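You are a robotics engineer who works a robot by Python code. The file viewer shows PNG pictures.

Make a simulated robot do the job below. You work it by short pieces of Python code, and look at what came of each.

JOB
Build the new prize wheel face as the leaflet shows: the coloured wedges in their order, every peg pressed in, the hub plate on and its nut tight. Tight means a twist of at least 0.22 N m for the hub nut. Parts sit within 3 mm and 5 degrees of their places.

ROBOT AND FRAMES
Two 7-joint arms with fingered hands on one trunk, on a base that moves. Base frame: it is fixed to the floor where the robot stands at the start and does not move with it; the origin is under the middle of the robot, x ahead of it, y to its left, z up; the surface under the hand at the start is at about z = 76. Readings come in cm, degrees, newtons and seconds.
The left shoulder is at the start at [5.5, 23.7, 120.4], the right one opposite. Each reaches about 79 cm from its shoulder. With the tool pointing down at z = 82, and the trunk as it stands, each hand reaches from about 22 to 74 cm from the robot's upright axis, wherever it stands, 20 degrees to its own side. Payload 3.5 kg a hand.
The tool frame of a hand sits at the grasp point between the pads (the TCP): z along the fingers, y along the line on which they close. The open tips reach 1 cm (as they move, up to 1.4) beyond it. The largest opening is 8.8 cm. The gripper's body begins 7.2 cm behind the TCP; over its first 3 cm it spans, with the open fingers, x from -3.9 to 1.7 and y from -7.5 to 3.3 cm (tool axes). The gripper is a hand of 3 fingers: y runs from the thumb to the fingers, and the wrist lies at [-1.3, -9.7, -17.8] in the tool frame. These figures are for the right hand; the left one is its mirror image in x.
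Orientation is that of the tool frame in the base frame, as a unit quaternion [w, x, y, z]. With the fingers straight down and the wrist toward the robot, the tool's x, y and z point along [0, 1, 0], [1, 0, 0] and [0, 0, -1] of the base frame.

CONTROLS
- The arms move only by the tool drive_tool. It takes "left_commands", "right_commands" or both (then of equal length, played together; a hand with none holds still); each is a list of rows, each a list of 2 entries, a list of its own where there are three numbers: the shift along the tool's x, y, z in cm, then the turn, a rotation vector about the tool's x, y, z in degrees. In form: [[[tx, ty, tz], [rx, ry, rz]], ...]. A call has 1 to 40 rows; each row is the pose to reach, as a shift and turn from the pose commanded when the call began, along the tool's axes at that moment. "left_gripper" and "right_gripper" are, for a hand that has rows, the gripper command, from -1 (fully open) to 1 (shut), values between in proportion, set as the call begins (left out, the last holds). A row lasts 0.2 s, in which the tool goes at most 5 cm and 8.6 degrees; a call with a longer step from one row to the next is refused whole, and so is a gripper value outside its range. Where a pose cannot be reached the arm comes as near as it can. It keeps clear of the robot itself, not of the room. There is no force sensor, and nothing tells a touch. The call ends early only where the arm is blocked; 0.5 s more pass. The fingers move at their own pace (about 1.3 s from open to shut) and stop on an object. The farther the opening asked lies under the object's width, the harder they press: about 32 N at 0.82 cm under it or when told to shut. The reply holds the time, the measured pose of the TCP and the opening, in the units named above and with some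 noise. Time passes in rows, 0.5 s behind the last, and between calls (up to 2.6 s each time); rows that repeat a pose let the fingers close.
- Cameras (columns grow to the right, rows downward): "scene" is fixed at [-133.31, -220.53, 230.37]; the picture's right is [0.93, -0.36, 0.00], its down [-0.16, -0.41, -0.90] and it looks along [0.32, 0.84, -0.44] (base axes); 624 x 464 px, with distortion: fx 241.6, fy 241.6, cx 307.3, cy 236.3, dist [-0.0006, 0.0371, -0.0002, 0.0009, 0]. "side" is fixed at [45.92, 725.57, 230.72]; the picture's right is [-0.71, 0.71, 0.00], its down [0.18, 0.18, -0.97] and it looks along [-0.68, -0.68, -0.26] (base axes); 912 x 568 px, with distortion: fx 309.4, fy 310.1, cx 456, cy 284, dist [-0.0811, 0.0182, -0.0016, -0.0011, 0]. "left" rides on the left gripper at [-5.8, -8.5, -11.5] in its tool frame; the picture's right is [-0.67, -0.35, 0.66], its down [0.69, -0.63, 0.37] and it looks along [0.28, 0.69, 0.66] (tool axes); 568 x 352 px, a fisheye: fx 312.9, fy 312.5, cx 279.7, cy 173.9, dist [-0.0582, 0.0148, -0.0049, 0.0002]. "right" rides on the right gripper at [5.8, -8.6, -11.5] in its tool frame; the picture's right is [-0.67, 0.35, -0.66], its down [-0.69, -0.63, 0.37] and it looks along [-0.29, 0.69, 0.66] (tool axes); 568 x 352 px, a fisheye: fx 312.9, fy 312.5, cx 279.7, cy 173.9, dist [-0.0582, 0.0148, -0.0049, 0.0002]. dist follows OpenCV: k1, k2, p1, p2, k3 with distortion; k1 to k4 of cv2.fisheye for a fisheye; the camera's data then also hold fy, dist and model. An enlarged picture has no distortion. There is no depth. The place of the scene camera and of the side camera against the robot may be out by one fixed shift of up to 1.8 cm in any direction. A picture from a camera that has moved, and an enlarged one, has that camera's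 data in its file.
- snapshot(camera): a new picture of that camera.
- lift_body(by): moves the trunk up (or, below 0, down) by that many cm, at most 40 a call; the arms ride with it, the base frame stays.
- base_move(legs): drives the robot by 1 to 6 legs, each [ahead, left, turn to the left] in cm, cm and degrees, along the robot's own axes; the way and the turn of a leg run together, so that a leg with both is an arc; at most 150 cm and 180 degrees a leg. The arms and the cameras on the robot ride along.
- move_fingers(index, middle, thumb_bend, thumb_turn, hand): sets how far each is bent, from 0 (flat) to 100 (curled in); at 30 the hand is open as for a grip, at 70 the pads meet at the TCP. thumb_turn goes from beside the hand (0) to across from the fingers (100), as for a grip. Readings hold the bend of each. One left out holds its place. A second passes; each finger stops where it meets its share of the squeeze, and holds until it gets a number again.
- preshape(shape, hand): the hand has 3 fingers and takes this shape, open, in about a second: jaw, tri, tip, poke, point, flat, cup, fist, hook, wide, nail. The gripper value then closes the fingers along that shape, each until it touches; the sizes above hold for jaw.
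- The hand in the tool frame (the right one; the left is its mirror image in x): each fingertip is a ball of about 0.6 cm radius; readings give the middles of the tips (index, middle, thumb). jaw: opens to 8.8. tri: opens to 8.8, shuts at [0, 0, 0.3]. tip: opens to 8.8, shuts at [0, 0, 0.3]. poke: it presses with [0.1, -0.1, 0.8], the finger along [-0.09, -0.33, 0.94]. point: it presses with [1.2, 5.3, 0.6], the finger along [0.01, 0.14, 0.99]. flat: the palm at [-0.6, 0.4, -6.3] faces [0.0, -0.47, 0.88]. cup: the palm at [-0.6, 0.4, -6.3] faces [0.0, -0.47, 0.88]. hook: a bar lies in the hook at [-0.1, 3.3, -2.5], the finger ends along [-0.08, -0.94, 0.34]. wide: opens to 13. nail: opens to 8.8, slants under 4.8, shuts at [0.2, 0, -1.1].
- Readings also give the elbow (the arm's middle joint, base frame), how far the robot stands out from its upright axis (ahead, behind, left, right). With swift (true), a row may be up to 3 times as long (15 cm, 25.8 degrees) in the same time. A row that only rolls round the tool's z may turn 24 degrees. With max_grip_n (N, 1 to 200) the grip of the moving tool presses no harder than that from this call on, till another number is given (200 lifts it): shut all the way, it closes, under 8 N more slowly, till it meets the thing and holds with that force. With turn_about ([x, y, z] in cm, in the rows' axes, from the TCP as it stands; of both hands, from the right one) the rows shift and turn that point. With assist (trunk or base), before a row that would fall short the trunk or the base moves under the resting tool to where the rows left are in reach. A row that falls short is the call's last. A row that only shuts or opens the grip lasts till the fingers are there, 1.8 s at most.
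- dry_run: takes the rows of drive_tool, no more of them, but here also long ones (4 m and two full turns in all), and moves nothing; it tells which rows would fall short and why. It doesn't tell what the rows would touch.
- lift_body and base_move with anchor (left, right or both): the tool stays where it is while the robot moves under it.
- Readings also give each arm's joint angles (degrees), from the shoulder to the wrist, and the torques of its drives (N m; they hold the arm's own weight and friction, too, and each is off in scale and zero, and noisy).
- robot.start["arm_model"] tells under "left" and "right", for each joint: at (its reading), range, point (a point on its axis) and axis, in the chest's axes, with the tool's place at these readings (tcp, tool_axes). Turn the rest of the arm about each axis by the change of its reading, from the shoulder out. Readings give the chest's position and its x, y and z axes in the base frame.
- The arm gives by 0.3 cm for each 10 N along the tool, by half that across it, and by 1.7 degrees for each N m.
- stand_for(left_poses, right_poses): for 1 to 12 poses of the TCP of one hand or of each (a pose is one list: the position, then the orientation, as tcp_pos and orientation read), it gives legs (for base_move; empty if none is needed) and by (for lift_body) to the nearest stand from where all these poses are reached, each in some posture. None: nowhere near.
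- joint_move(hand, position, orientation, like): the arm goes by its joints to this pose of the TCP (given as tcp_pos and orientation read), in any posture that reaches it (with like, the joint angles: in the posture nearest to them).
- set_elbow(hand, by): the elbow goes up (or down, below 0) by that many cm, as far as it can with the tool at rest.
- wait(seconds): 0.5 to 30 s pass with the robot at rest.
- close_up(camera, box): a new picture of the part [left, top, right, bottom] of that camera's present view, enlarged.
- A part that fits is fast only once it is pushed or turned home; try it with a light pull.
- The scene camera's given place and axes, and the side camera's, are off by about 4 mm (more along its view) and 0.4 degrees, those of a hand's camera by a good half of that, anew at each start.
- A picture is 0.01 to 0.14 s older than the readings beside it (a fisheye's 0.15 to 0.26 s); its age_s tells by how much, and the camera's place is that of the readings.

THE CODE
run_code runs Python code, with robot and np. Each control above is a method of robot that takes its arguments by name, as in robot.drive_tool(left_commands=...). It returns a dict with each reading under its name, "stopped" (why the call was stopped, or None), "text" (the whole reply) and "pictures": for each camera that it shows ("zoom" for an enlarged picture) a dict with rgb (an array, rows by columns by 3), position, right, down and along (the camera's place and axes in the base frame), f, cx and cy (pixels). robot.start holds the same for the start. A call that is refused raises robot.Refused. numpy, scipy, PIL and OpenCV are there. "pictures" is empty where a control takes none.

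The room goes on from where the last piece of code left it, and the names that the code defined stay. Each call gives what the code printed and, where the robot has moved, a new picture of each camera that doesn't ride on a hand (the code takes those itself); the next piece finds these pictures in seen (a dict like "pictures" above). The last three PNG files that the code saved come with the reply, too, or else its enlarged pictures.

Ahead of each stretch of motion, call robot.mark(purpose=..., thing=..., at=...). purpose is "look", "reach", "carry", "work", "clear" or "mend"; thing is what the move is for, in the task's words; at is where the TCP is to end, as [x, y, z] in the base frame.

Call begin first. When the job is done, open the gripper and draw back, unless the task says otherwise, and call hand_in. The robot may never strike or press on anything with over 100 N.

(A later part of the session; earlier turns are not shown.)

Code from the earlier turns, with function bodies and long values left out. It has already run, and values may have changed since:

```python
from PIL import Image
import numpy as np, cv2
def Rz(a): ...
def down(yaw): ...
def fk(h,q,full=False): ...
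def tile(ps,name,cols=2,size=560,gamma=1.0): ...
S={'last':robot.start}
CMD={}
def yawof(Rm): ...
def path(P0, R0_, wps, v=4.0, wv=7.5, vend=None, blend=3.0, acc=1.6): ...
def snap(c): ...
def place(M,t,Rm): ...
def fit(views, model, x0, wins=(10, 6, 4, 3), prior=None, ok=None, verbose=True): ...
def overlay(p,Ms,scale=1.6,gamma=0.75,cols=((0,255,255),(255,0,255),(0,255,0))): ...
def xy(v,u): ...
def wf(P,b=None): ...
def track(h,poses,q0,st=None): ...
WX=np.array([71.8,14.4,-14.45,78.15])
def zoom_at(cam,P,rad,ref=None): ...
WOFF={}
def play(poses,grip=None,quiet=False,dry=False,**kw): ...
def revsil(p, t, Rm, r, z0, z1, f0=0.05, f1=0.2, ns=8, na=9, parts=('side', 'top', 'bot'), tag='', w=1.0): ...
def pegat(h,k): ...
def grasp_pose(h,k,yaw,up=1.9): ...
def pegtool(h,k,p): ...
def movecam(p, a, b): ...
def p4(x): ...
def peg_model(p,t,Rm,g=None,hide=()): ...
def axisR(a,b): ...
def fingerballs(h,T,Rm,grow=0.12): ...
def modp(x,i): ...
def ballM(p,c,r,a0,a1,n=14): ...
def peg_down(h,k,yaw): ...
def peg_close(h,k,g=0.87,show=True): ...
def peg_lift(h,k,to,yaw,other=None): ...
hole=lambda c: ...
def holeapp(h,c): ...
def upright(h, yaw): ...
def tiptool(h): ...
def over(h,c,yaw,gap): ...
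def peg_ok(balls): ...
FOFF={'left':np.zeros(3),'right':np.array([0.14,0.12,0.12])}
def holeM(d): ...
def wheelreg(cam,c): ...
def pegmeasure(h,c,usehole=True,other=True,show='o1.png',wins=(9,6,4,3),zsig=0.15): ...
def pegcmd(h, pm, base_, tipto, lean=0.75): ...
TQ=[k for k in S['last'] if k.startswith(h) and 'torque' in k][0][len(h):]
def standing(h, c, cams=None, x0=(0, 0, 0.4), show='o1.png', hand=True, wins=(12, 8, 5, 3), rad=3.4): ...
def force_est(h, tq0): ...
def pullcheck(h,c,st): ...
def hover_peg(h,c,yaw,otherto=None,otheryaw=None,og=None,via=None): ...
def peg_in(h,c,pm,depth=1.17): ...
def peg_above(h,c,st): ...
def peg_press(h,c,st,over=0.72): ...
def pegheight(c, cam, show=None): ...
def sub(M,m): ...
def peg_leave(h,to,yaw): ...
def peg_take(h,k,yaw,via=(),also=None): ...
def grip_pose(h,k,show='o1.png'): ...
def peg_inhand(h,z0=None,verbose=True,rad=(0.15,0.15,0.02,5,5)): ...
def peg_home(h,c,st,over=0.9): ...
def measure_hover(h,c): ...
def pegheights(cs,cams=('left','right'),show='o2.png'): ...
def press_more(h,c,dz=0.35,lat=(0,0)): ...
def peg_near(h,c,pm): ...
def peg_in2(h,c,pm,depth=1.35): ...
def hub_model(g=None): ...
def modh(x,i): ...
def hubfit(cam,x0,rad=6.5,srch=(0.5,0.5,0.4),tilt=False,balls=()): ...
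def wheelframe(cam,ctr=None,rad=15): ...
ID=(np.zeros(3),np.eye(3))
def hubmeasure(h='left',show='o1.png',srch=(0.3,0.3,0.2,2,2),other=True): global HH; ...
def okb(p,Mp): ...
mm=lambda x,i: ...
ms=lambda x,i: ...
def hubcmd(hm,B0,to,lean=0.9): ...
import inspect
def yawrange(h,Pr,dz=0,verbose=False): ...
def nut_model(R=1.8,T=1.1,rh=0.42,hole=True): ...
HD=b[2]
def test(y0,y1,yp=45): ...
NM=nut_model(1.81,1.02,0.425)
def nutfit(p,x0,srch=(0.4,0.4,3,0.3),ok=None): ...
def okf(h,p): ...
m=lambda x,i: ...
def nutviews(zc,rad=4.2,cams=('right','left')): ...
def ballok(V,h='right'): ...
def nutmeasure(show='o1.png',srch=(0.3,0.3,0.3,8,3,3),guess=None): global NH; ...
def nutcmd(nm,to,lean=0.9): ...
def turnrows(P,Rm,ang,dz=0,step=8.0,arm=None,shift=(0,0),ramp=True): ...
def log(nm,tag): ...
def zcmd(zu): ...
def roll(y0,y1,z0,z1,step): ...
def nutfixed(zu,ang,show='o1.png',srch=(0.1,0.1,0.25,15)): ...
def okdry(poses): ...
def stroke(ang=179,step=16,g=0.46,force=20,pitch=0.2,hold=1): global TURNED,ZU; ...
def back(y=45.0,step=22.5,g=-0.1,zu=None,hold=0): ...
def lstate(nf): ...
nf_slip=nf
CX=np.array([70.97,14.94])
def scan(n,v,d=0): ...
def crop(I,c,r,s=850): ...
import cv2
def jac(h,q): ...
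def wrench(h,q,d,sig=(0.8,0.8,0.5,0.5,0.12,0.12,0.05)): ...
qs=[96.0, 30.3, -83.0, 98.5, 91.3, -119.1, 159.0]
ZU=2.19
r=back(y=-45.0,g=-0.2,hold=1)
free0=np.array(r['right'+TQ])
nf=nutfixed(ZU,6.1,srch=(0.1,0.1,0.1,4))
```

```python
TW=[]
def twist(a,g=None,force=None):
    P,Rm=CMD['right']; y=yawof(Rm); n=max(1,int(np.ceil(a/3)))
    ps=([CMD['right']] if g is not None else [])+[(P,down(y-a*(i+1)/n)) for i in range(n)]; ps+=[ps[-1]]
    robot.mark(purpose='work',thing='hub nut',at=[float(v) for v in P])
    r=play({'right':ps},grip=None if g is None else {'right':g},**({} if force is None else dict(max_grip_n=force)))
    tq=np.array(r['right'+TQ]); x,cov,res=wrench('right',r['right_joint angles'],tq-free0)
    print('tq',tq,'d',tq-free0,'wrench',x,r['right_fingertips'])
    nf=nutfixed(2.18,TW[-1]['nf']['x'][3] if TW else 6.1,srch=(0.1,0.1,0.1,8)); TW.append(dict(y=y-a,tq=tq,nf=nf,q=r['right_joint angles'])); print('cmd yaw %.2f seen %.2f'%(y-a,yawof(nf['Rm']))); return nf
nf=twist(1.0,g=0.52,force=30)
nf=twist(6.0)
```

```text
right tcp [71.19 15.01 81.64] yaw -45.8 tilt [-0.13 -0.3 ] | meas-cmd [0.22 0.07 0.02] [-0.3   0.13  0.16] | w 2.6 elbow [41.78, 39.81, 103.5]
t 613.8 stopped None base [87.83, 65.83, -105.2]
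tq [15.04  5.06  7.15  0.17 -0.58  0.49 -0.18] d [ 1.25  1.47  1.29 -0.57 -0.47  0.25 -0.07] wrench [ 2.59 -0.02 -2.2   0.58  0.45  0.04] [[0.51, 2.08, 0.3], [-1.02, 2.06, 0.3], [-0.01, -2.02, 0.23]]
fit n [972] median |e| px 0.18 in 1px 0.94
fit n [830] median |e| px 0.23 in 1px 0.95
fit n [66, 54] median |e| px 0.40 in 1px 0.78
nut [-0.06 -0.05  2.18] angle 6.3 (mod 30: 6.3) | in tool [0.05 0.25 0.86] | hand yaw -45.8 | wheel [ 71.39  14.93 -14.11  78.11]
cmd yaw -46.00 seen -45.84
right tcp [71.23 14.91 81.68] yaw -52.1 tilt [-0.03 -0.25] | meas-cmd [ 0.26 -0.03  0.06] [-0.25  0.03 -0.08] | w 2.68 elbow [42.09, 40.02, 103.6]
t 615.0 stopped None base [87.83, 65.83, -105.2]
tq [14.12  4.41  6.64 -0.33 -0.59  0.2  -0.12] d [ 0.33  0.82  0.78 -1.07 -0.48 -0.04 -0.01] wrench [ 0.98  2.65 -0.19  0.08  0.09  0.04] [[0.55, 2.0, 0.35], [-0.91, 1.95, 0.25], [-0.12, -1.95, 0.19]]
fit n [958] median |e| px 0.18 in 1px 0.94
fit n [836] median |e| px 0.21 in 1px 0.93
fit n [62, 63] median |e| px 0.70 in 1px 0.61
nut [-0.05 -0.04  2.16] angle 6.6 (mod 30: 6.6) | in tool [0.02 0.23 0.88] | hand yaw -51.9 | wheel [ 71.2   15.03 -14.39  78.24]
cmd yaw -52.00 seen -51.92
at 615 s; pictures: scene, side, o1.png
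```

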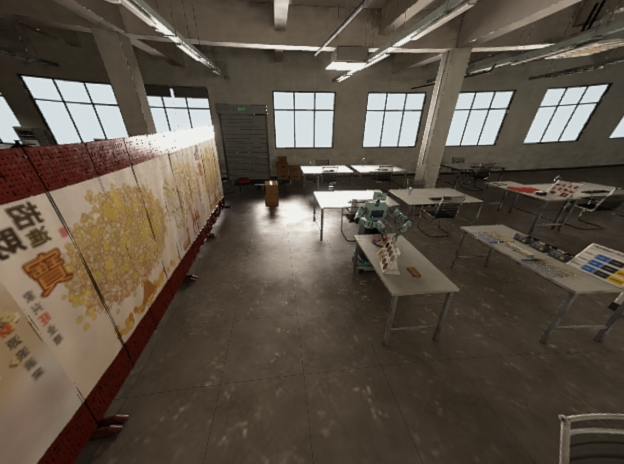

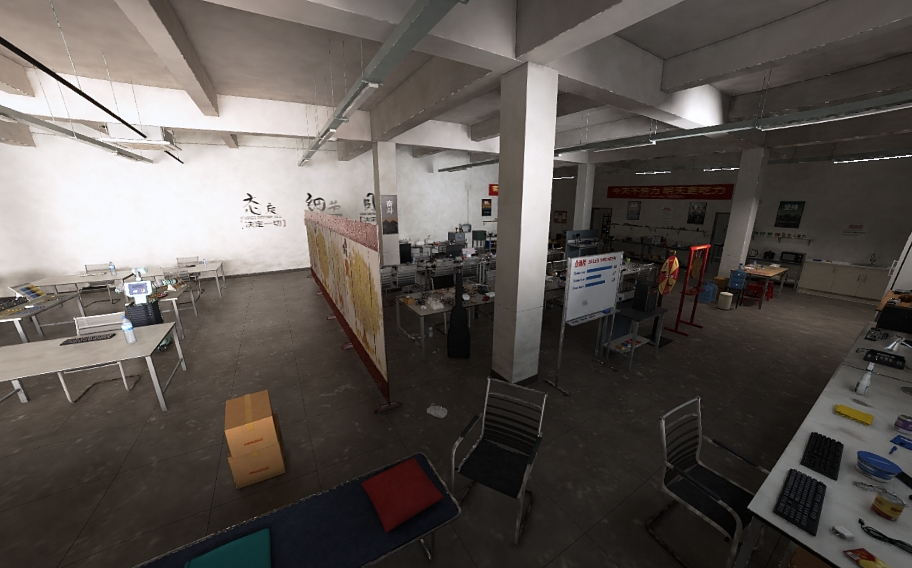

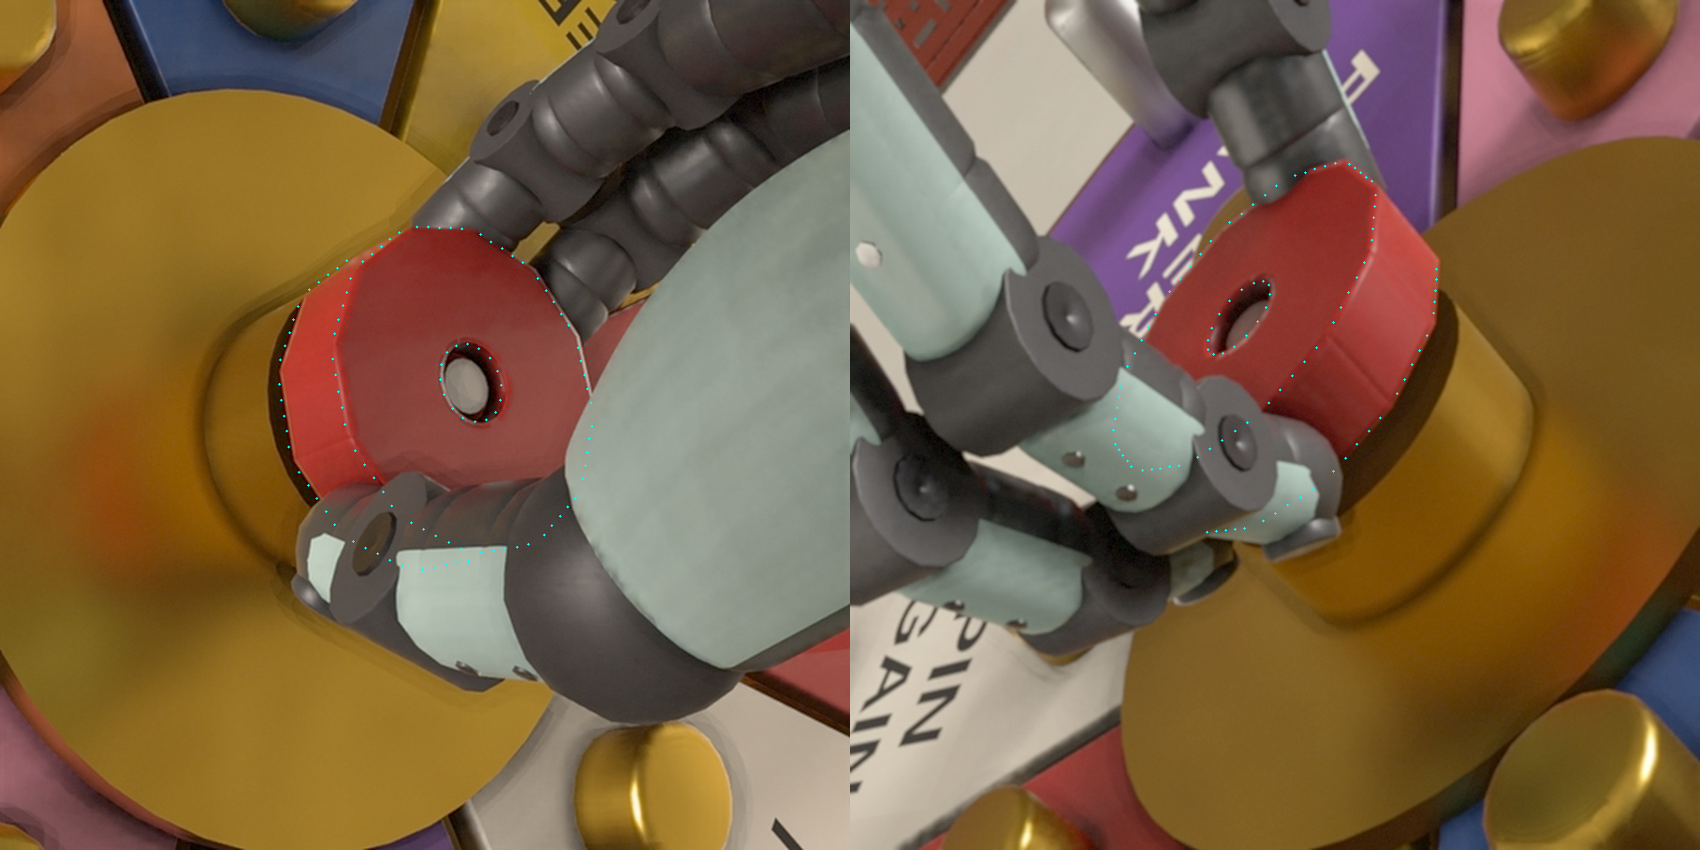

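```python
nf=twist(7.0)
nf=twist(7.0)
```

```text
right tcp [71.26 15.   81.66] yaw -58.7 tilt [ 0.03 -0.11] | meas-cmd [0.29 0.06 0.04] [-0.11 -0.03  0.32] | w 2.66 elbow [42.3, 39.92, 103.43]
t 616.3 stopped None base [87.83, 65.82, -105.2]
tq [14.51  5.52  6.83 -0.61 -0.74 -0.17 -0.01] d [ 0.72  1.93  0.97 -1.35 -0.63 -0.41  0.1 ] wrench [ 2.61  1.28 -1.79  0.22 -0.04  0.33] [[0.59, 1.85, 0.28], [-0.92, 2.07, 0.35], [-0.21, -1.92, 0.21]]
fit n [971] median |e| px 0.20 in 1px 0.95
fit n [840] median |e| px 0.21 in 1px 0.92
fit n [62, 63] median |e| px 0.69 in 1px 0.66
nut [-0.06 -0.08  2.14] angle 5.8 (mod 30: 5.8) | in tool [-0.1   0.28  0.93] | hand yaw -58.5 | wheel [ 71.35  14.99 -14.38  78.29]
cmd yaw -59.00 seen -58.53
right tcp [71.37 15.06 81.64] yaw -65.2 tilt [ 0.02 -0.11] | meas-cmd [0.4  0.12 0.02] [-0.11 -0.02  0.82] | w 2.73 elbow [42.45, 39.64, 103.4]
t 617.6 stopped None base [87.84, 65.83, -105.2]
tq [14.2   8.14  5.94 -2.24 -1.25 -1.21 -0.02] d [ 0.41  4.55  0.08 -2.98 -1.14 -1.45  0.09] wrench [ 6.9   1.65 -0.84  0.4  -0.14  0.6 ] [[0.59, 1.85, 0.28], [-0.92, 2.07, 0.35], [-0.04, -1.9, 0.16]]
fit n [962] median |e| px 0.18 in 1px 0.94
fit n [850] median |e| px 0.21 in 1px 0.93
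fit n [58, 63] median |e| px 0.47 in 1px 0.75
nut [-0.06 -0.08  2.14] angle 4.2 (mod 30: 4.2) | in tool [-0.18  0.31  0.92] | hand yaw -65.2 | wheel [ 71.22  14.98 -14.36  78.16]
cmd yaw -66.00 seen -65.19
at 618 s; pictures: scene, side, o1.png
```

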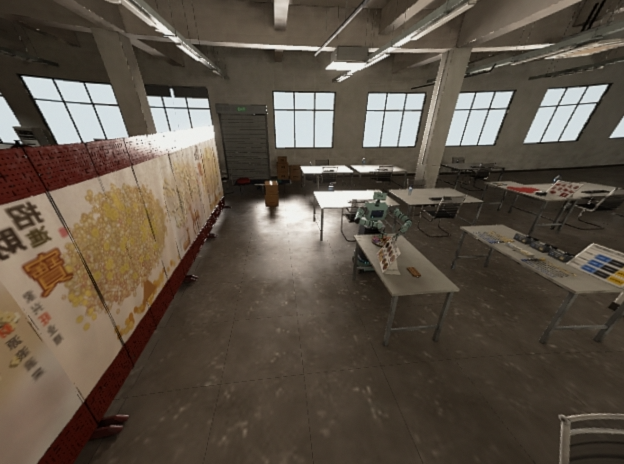

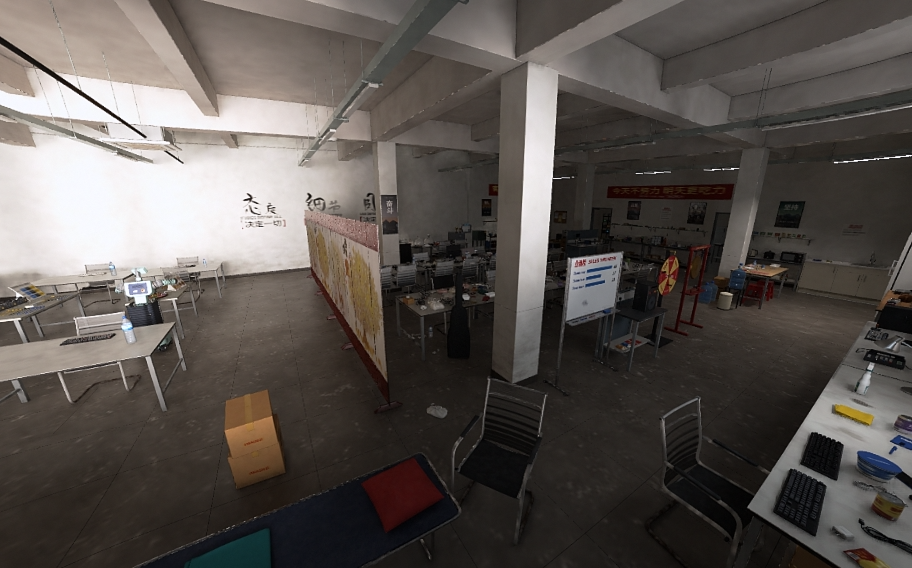

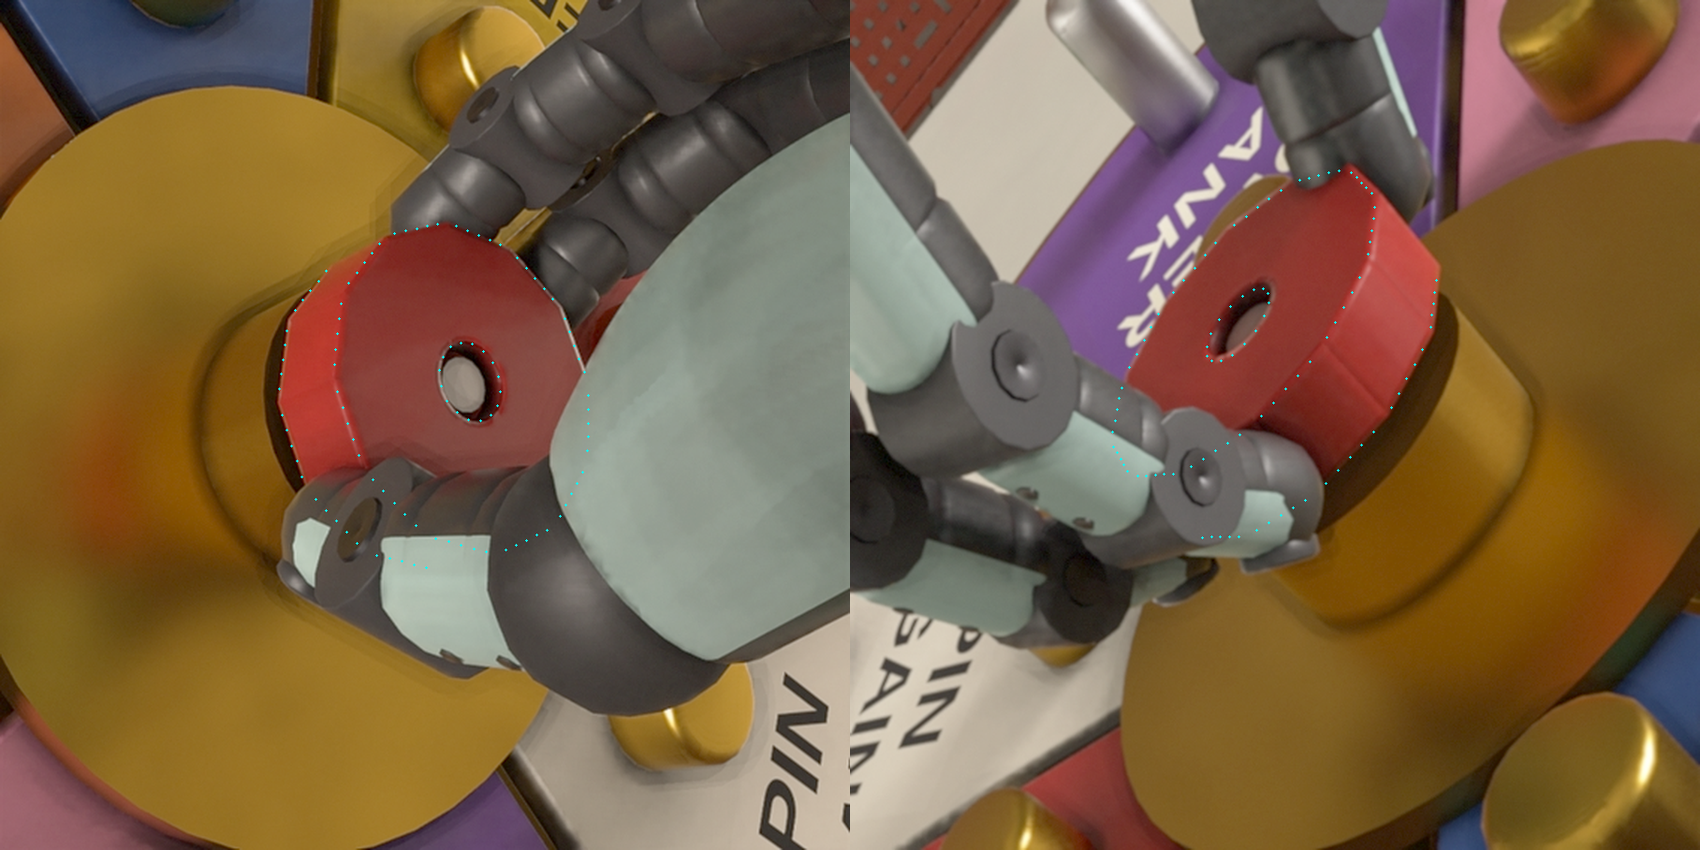

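```python
robot.mark(purpose='clear',thing='hub nut',at=[float(a) for a in CMD['right'][0]])
r=play({'right':[CMD['right']]},grip={'right':-0.3}); fr=np.array(r['right'+TQ]); print(fr)
x,cov,res=wrench('right',TW[-1]['q'],TW[-1]['tq']-fr); print('wrench at the last twist',x,'sigma',np.sqrt(np.diag(cov)))
nf=nutfixed(2.18,4.2,srch=(0.1,0.1,0.1,5)); lstate(nf); print('free yaw seen %.2f'%yawof(nf['Rm']))
```

```text
right tcp [70.98 14.79 81.75] yaw -66.1 tilt [-0.2  -0.16] | meas-cmd [ 0.01 -0.15  0.13] [-0.16  0.2  -0.1 ] | w 5.47 elbow [42.38, 39.52, 103.24]
t 618.9 stopped None base [87.83, 65.82, -105.2]
[13.62  3.36  5.77  0.92 -0.28  0.08 -0.15]
wrench at the last twist [ 7.65  2.49 -1.24  0.08  0.12  0.41] sigma [2.24 2.68 1.46 0.5  0.42 0.2 ]
fit n [962] median |e| px 0.19 in 1px 0.94
fit n [836] median |e| px 0.23 in 1px 0.93
fit n [85, 97] median |e| px 0.50 in 1px 0.78
nut [-0.04 -0.05  2.16] angle 4.8 (mod 30: 4.8) | in tool [0.19 0.32 0.89] | hand yaw -66.1 | wheel [ 71.31  15.08 -14.42  78.31]
left TCP in wheel frame [10.98 -8.02  0.78] meas [82.21, 6.95, 79.66] cmd [82.24  6.84 79.55] [[-0.49, 1.29, 0.25], [0.88, 1.32, 0.29], [0.06, -1.37, 0.25]]
free yaw seen -66.07
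at 619 s; pictures: scene, side, o1.png
```

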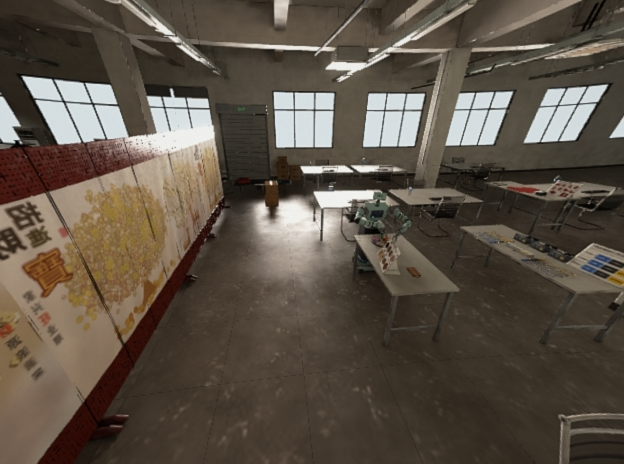

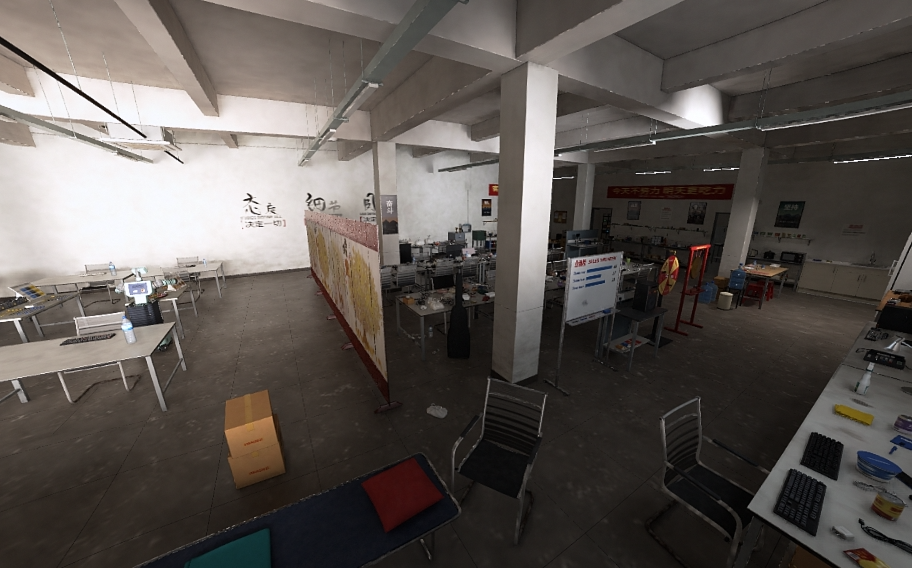

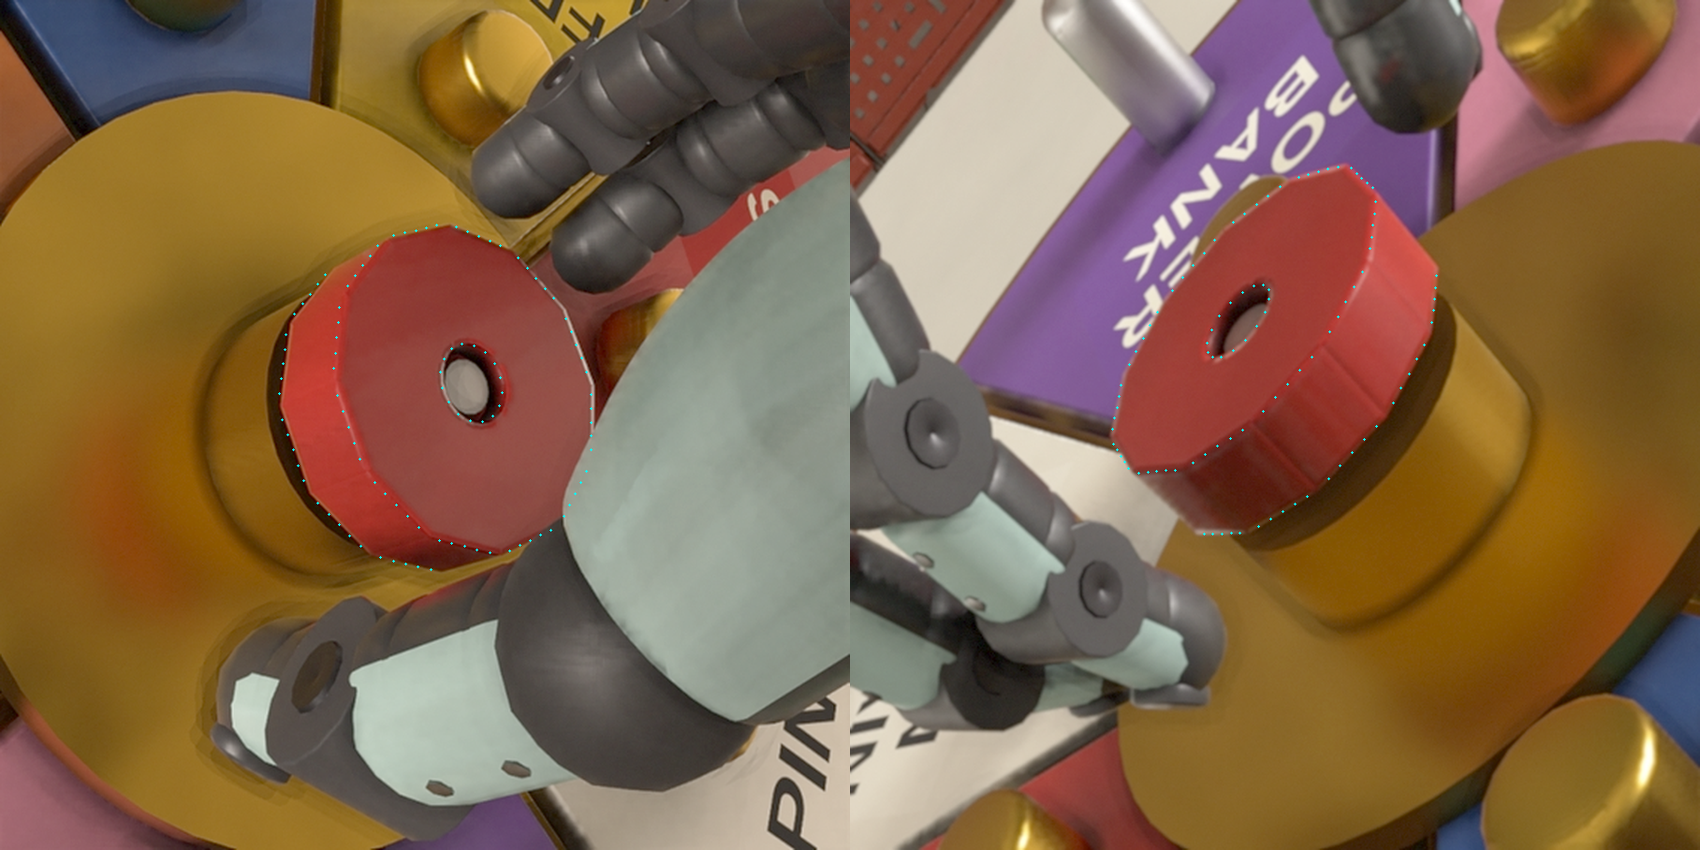

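```python
PR,RR=CMD['right']; PLc,RLc=CMD['left']
tR=wf(np.array([48,-23,95.])); tL=wf(np.array([48,21,95.]))
psR=path(PR,RR,[(PR+[0,0,6],RR),(tR,down(HD+58))],v=4.0,blend=2.5); psL=path(PLc,RLc,[(PLc+[0,0,7],RLc),(tL,down(HD-58))],v=3.5,blend=2.5)
psR+=[psR[-1]]; okdry({'right':psR,'left':psL})
robot.mark(purpose='clear',thing='prize wheel',at=[float(a) for a in tR])
r=play({'right':psR,'left':psL},grip={'right':-1,'left':-1},max_grip_n=200)
for c in('left','right'): print(c,wheelframe(c)[0],WOFF[c])
tile([((zoom_at(c,np.r_[WOFF[c][:2],79.5],18)['rgb']/255.)**0.7*255).astype(np.uint8) for c in('left','right')],'o1.png',size=900)
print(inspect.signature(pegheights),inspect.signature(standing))
```

```text
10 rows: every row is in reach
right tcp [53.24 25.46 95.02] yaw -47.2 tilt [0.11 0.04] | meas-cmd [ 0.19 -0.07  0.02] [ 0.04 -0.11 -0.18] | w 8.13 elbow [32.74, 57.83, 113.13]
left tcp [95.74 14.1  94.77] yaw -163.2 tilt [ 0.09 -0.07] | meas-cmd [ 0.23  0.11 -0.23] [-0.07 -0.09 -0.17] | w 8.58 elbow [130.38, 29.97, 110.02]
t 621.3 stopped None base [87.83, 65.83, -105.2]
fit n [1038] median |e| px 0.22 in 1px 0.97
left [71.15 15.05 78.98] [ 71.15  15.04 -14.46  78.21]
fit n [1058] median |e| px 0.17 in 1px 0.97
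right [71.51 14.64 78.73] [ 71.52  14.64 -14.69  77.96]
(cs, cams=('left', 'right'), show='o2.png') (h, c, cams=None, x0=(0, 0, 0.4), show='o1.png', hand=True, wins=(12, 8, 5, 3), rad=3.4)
at 629 s; pictures: scene, side, o1.png
```

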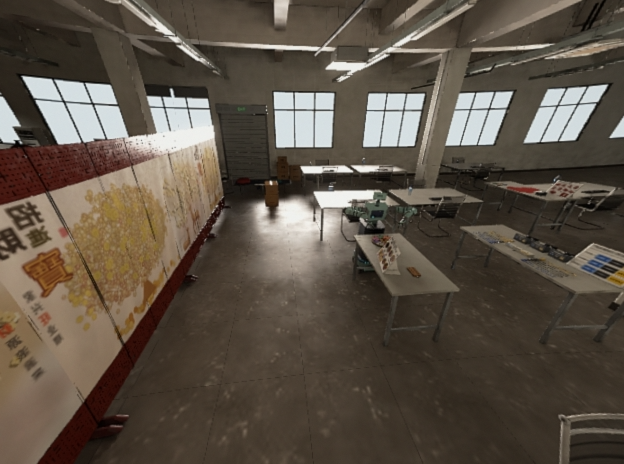

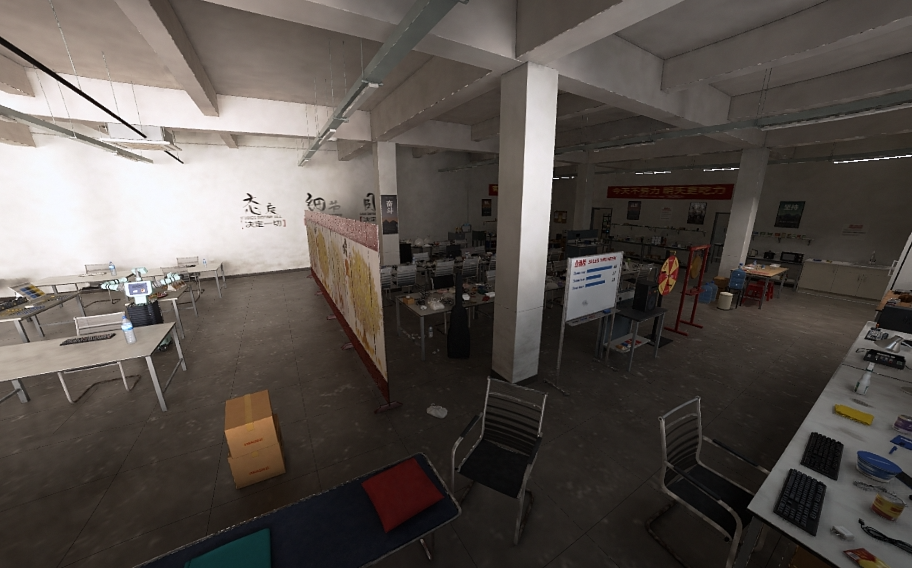

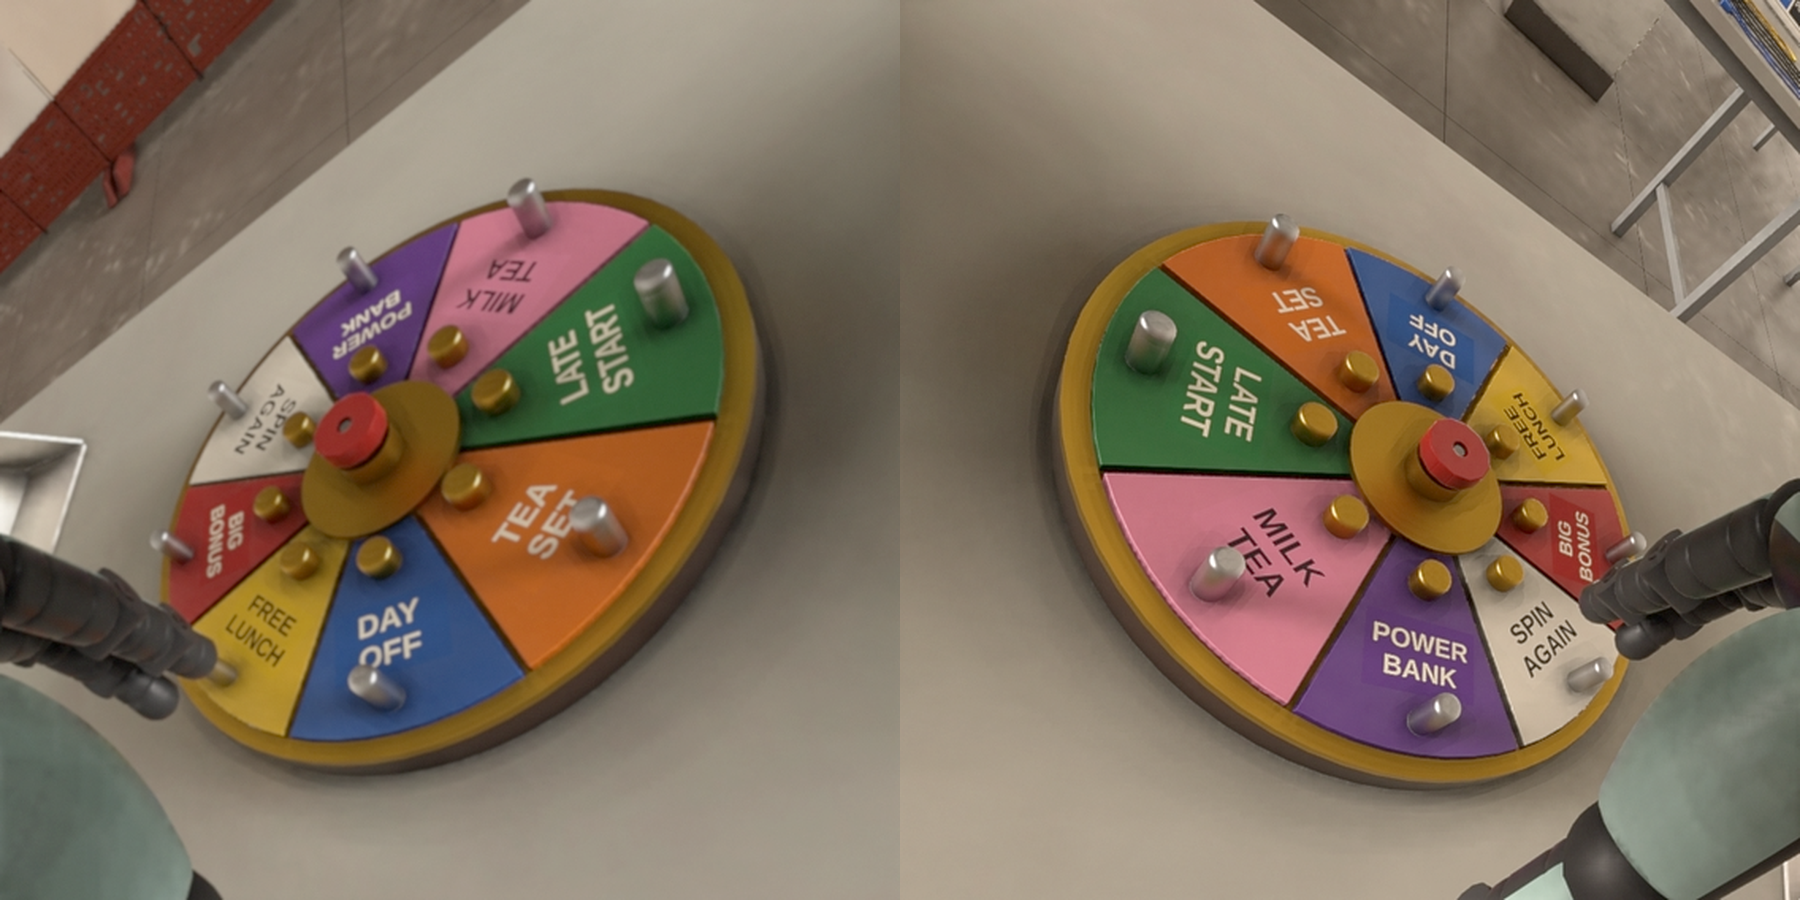

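```python
cs=['orange','blue','yellow','red','white','purple','pink','green']
try: ph=pegheights(cs)
except Exception as ex:
    print('retry',ex); cs[4]=[c for c in ['cream','ivory','grey','beige'] if True][0]; ph=pegheights(cs)
V,_=nutviews(1.5,rad=6); M=hub_model(); M=sub(M,M['tag']!='foot')
x=fit(V,lambda x,i:place(M,x[:3],axisR(x[3],x[4])),np.zeros(5),wins=(4,3,2.5)); print('hub',x)
xn_=fit(V,lambda x,i:place(NM,x[:3],axisR(x[4],x[5])@Rz(x[3])),[0,0,2.17,4.8,0,0],wins=(4,3,2.5)); print('nut',xn_)
tile([overlay(v,[place(M,x[:3],axisR(x[3],x[4])),place(NM,xn_[:3],Rz(xn_[3]))],gamma=0.6) for v in V],'o1.png',size=800)
```

```text
fit n [1044] median |e| px 0.24 in 1px 0.97
fit n [1054] median |e| px 0.15 in 1px 0.97
orange left 0.003
orange right 0.001
blue left 0.081
blue right 0.036
yellow left hidden
yellow right 0.026
red left -0.011
red right 0.025
white left 0.009
white right 0.060
purple left -0.009
purple right 0.022
pink left -0.005
pink right -0.003
green left 0.041
green right 0.022
fit n [1058] median |e| px 0.16 in 1px 0.97
fit n [1044] median |e| px 0.22 in 1px 0.97
fit n [83, 88] median |e| px 0.20 in 1px 0.98
hub [ 0.06 -0.02 -0.    0.07  0.03]
fit n [102, 105] median |e| px 0.20 in 1px 0.90
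nut [-0.02 -0.01  2.17  4.17  0.89  0.21]
at 677 s; pictures: o2.png, o1.png
```

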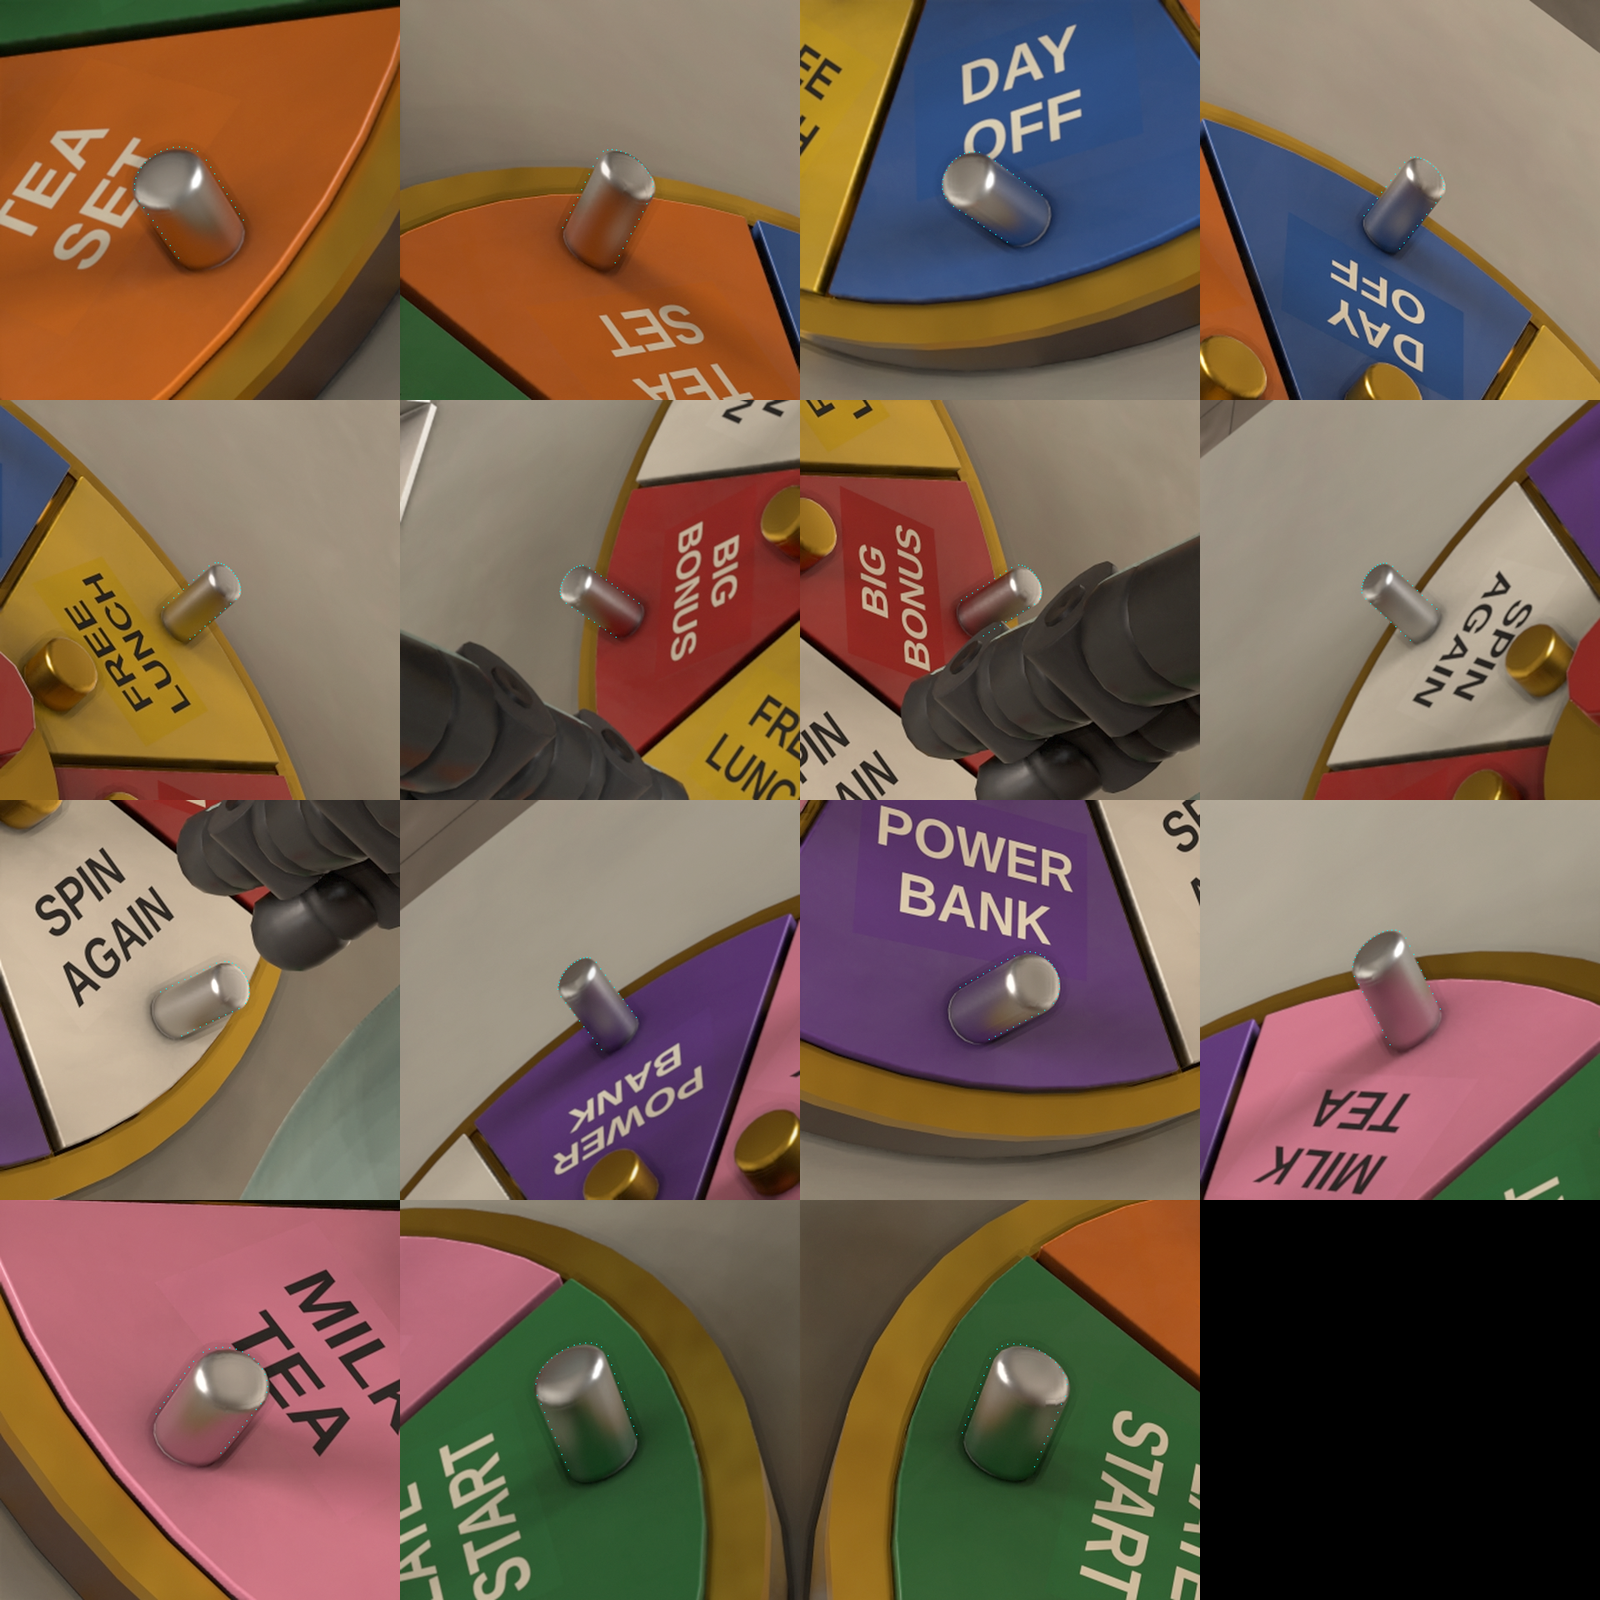

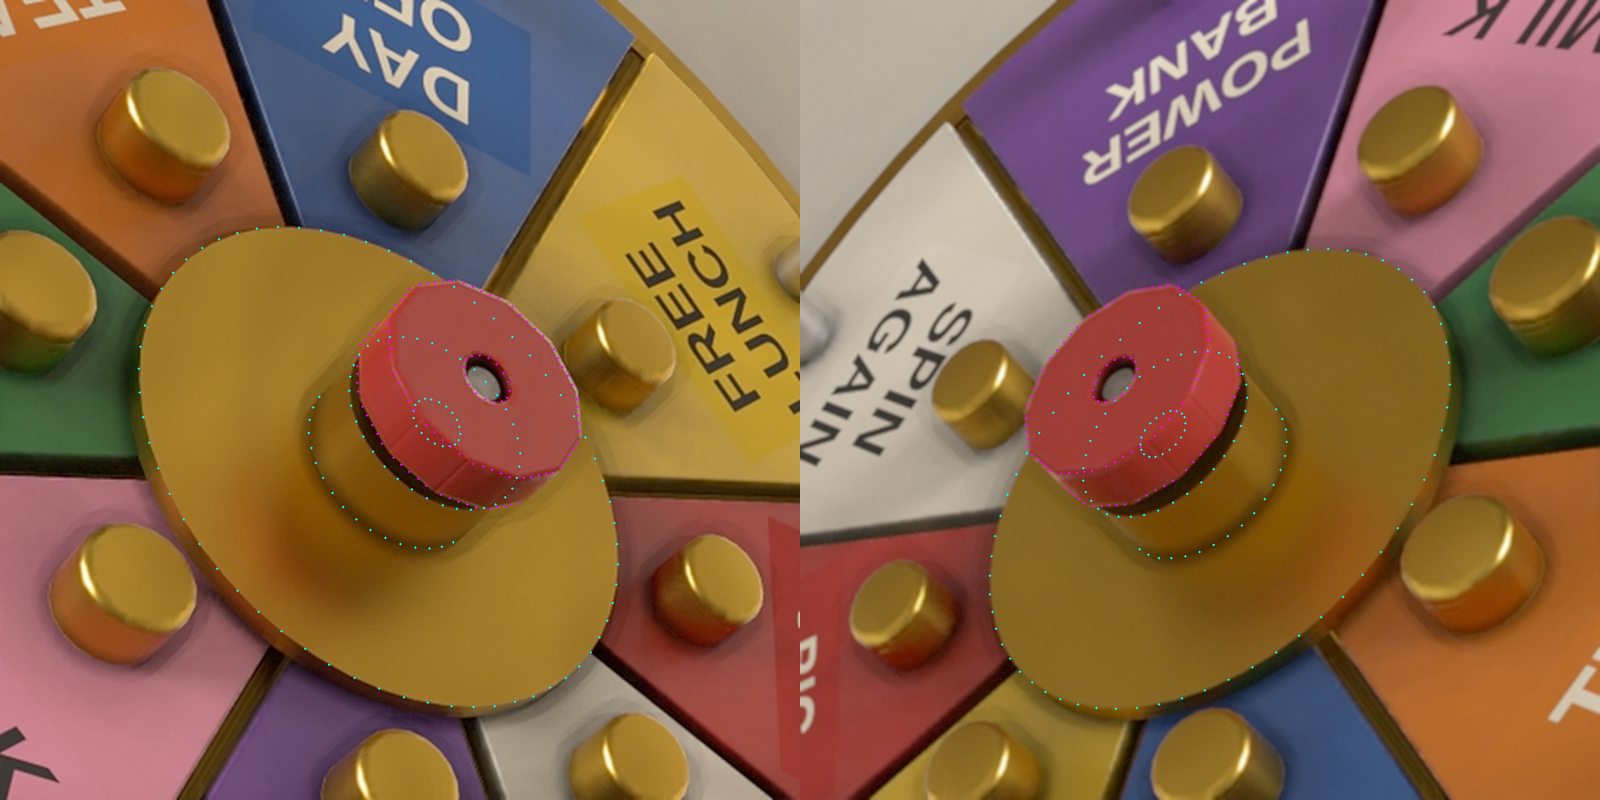

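```python
import time
def grab(): return [zoom_at(c,np.r_[WOFF[c][:2],80.5],7) for c in('right','left')]
a=grab(); time.sleep(3); b=grab()
for p,q in zip(a,b):
    d=cv2.GaussianBlur(p['rgb'].astype(np.float32),(0,0),2)-cv2.GaussianBlur(q['rgb'].astype(np.float32),(0,0),2); print('diff',np.abs(d).max(),np.abs(d).mean(),p['position']-q['position'])
regs={c:wheelframe(c) for c in('right','left')}
V=[movecam(zoom_at(c,regs[c][0]+[0,0,2.2],4),regs[c],ID) for c in regs]
xq=fit(V,lambda x,i:place(NM,x[:3],Rz(x[3])),[0,0,2.17,4.5],wins=(4,3,2.5)); print('nut',xq)
for c in cs:
    d=np.asarray(hole(c))[:2]-WX[:2]; t0=np.r_[d,0]
    V=[movecam(zoom_at(k_,regs[k_][0]+t0+[0,0,1.3],2.6),regs[k_],ID) for k_ in regs if not(c=='yellow' and k_=='left')]
    if len(V)<2: continue
    x=fit(V,lambda x,i:revsil(V[i],t0+x,np.eye(3),0.65,0,2.6,parts=('side','top')),np.zeros(3),wins=(10,6,4,3),verbose=False); print(c,x.round(3))
```

```text
diff 16.452301 5.9887204 [0. 0. 0.]
diff 7.8002777 1.1156257 [0. 0. 0.]
fit n [1064] median |e| px 0.17 in 1px 0.97
fit n [1043] median |e| px 0.22 in 1px 0.96
fit n [103, 102] median |e| px 0.41 in 1px 0.88
nut [-0.02 -0.03  2.17  4.31]
orange [-0.   -0.04 -0.08]
blue [-0.08 -0.06 -0.1 ]
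red [-0.08 -0.06 -0.08]
white [-0.05 -0.03 -0.06]
purple [-0.02  0.   -0.08]
pink [ 0.01 -0.   -0.05]
green [ 0.01 -0.05 -0.  ]
at 712 s; pictures: 1967_zoom.png, 1969_zoom.png, 1971_zoom.png
```

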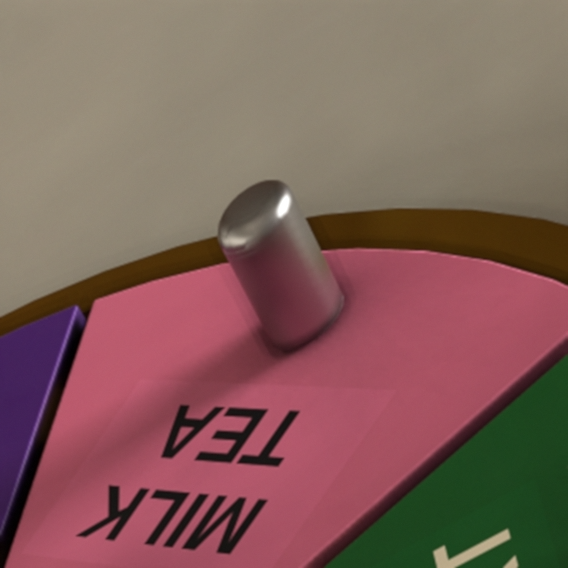

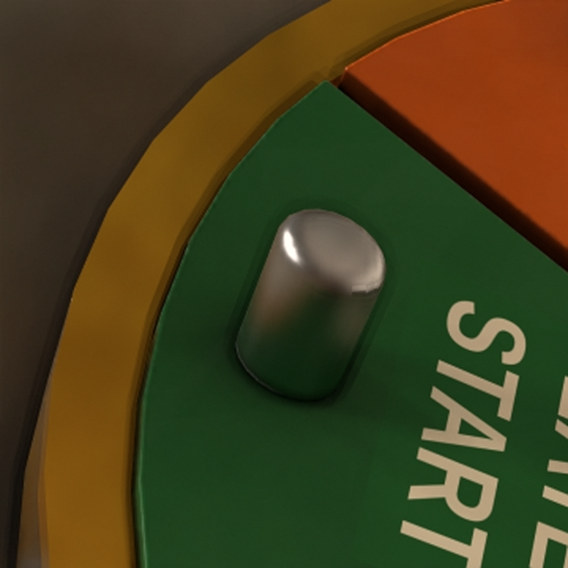

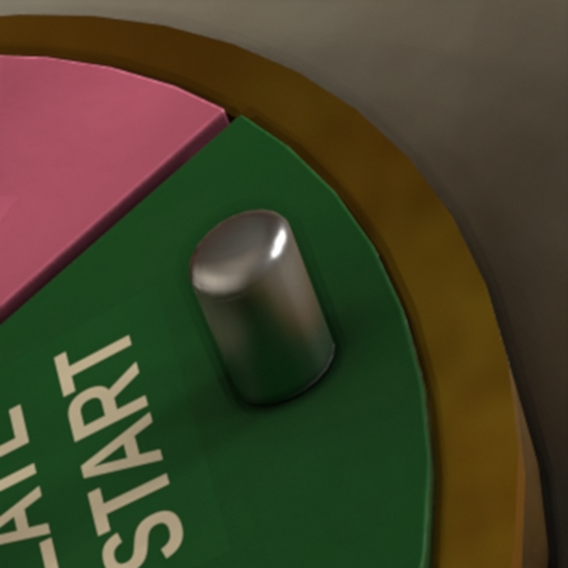

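```python
print(WOFF)
sz=zoom_at('scene',np.r_[xy(65,-10),82.],75)
pa,pb=snap('right'),snap('left'); pa2,pb2=snap('right'),snap('left')
def dimg(p,q):
    A=cv2.GaussianBlur(p['rgb'].astype(np.float32),(0,0),1); B=cv2.GaussianBlur(q['rgb'].astype(np.float32),(0,0),1); B*=A.mean((0,1))/B.mean((0,1)); return np.clip(np.abs(A-B)*8,0,255).astype(np.uint8)
tile([sz['rgb'],np.array(Image.open('z.png').convert('RGB')),np.vstack([pa['rgb'],dimg(pa,pa2)]),np.vstack([pb['rgb'],dimg(pb,pb2)])],'o1.png',size=800)
```

```text
{'left': array([ 71.15,  15.06, -14.47,  78.23]), 'right': array([ 71.52,  14.63, -14.69,  77.96])}
at 717 s; pictures: o1.png
```

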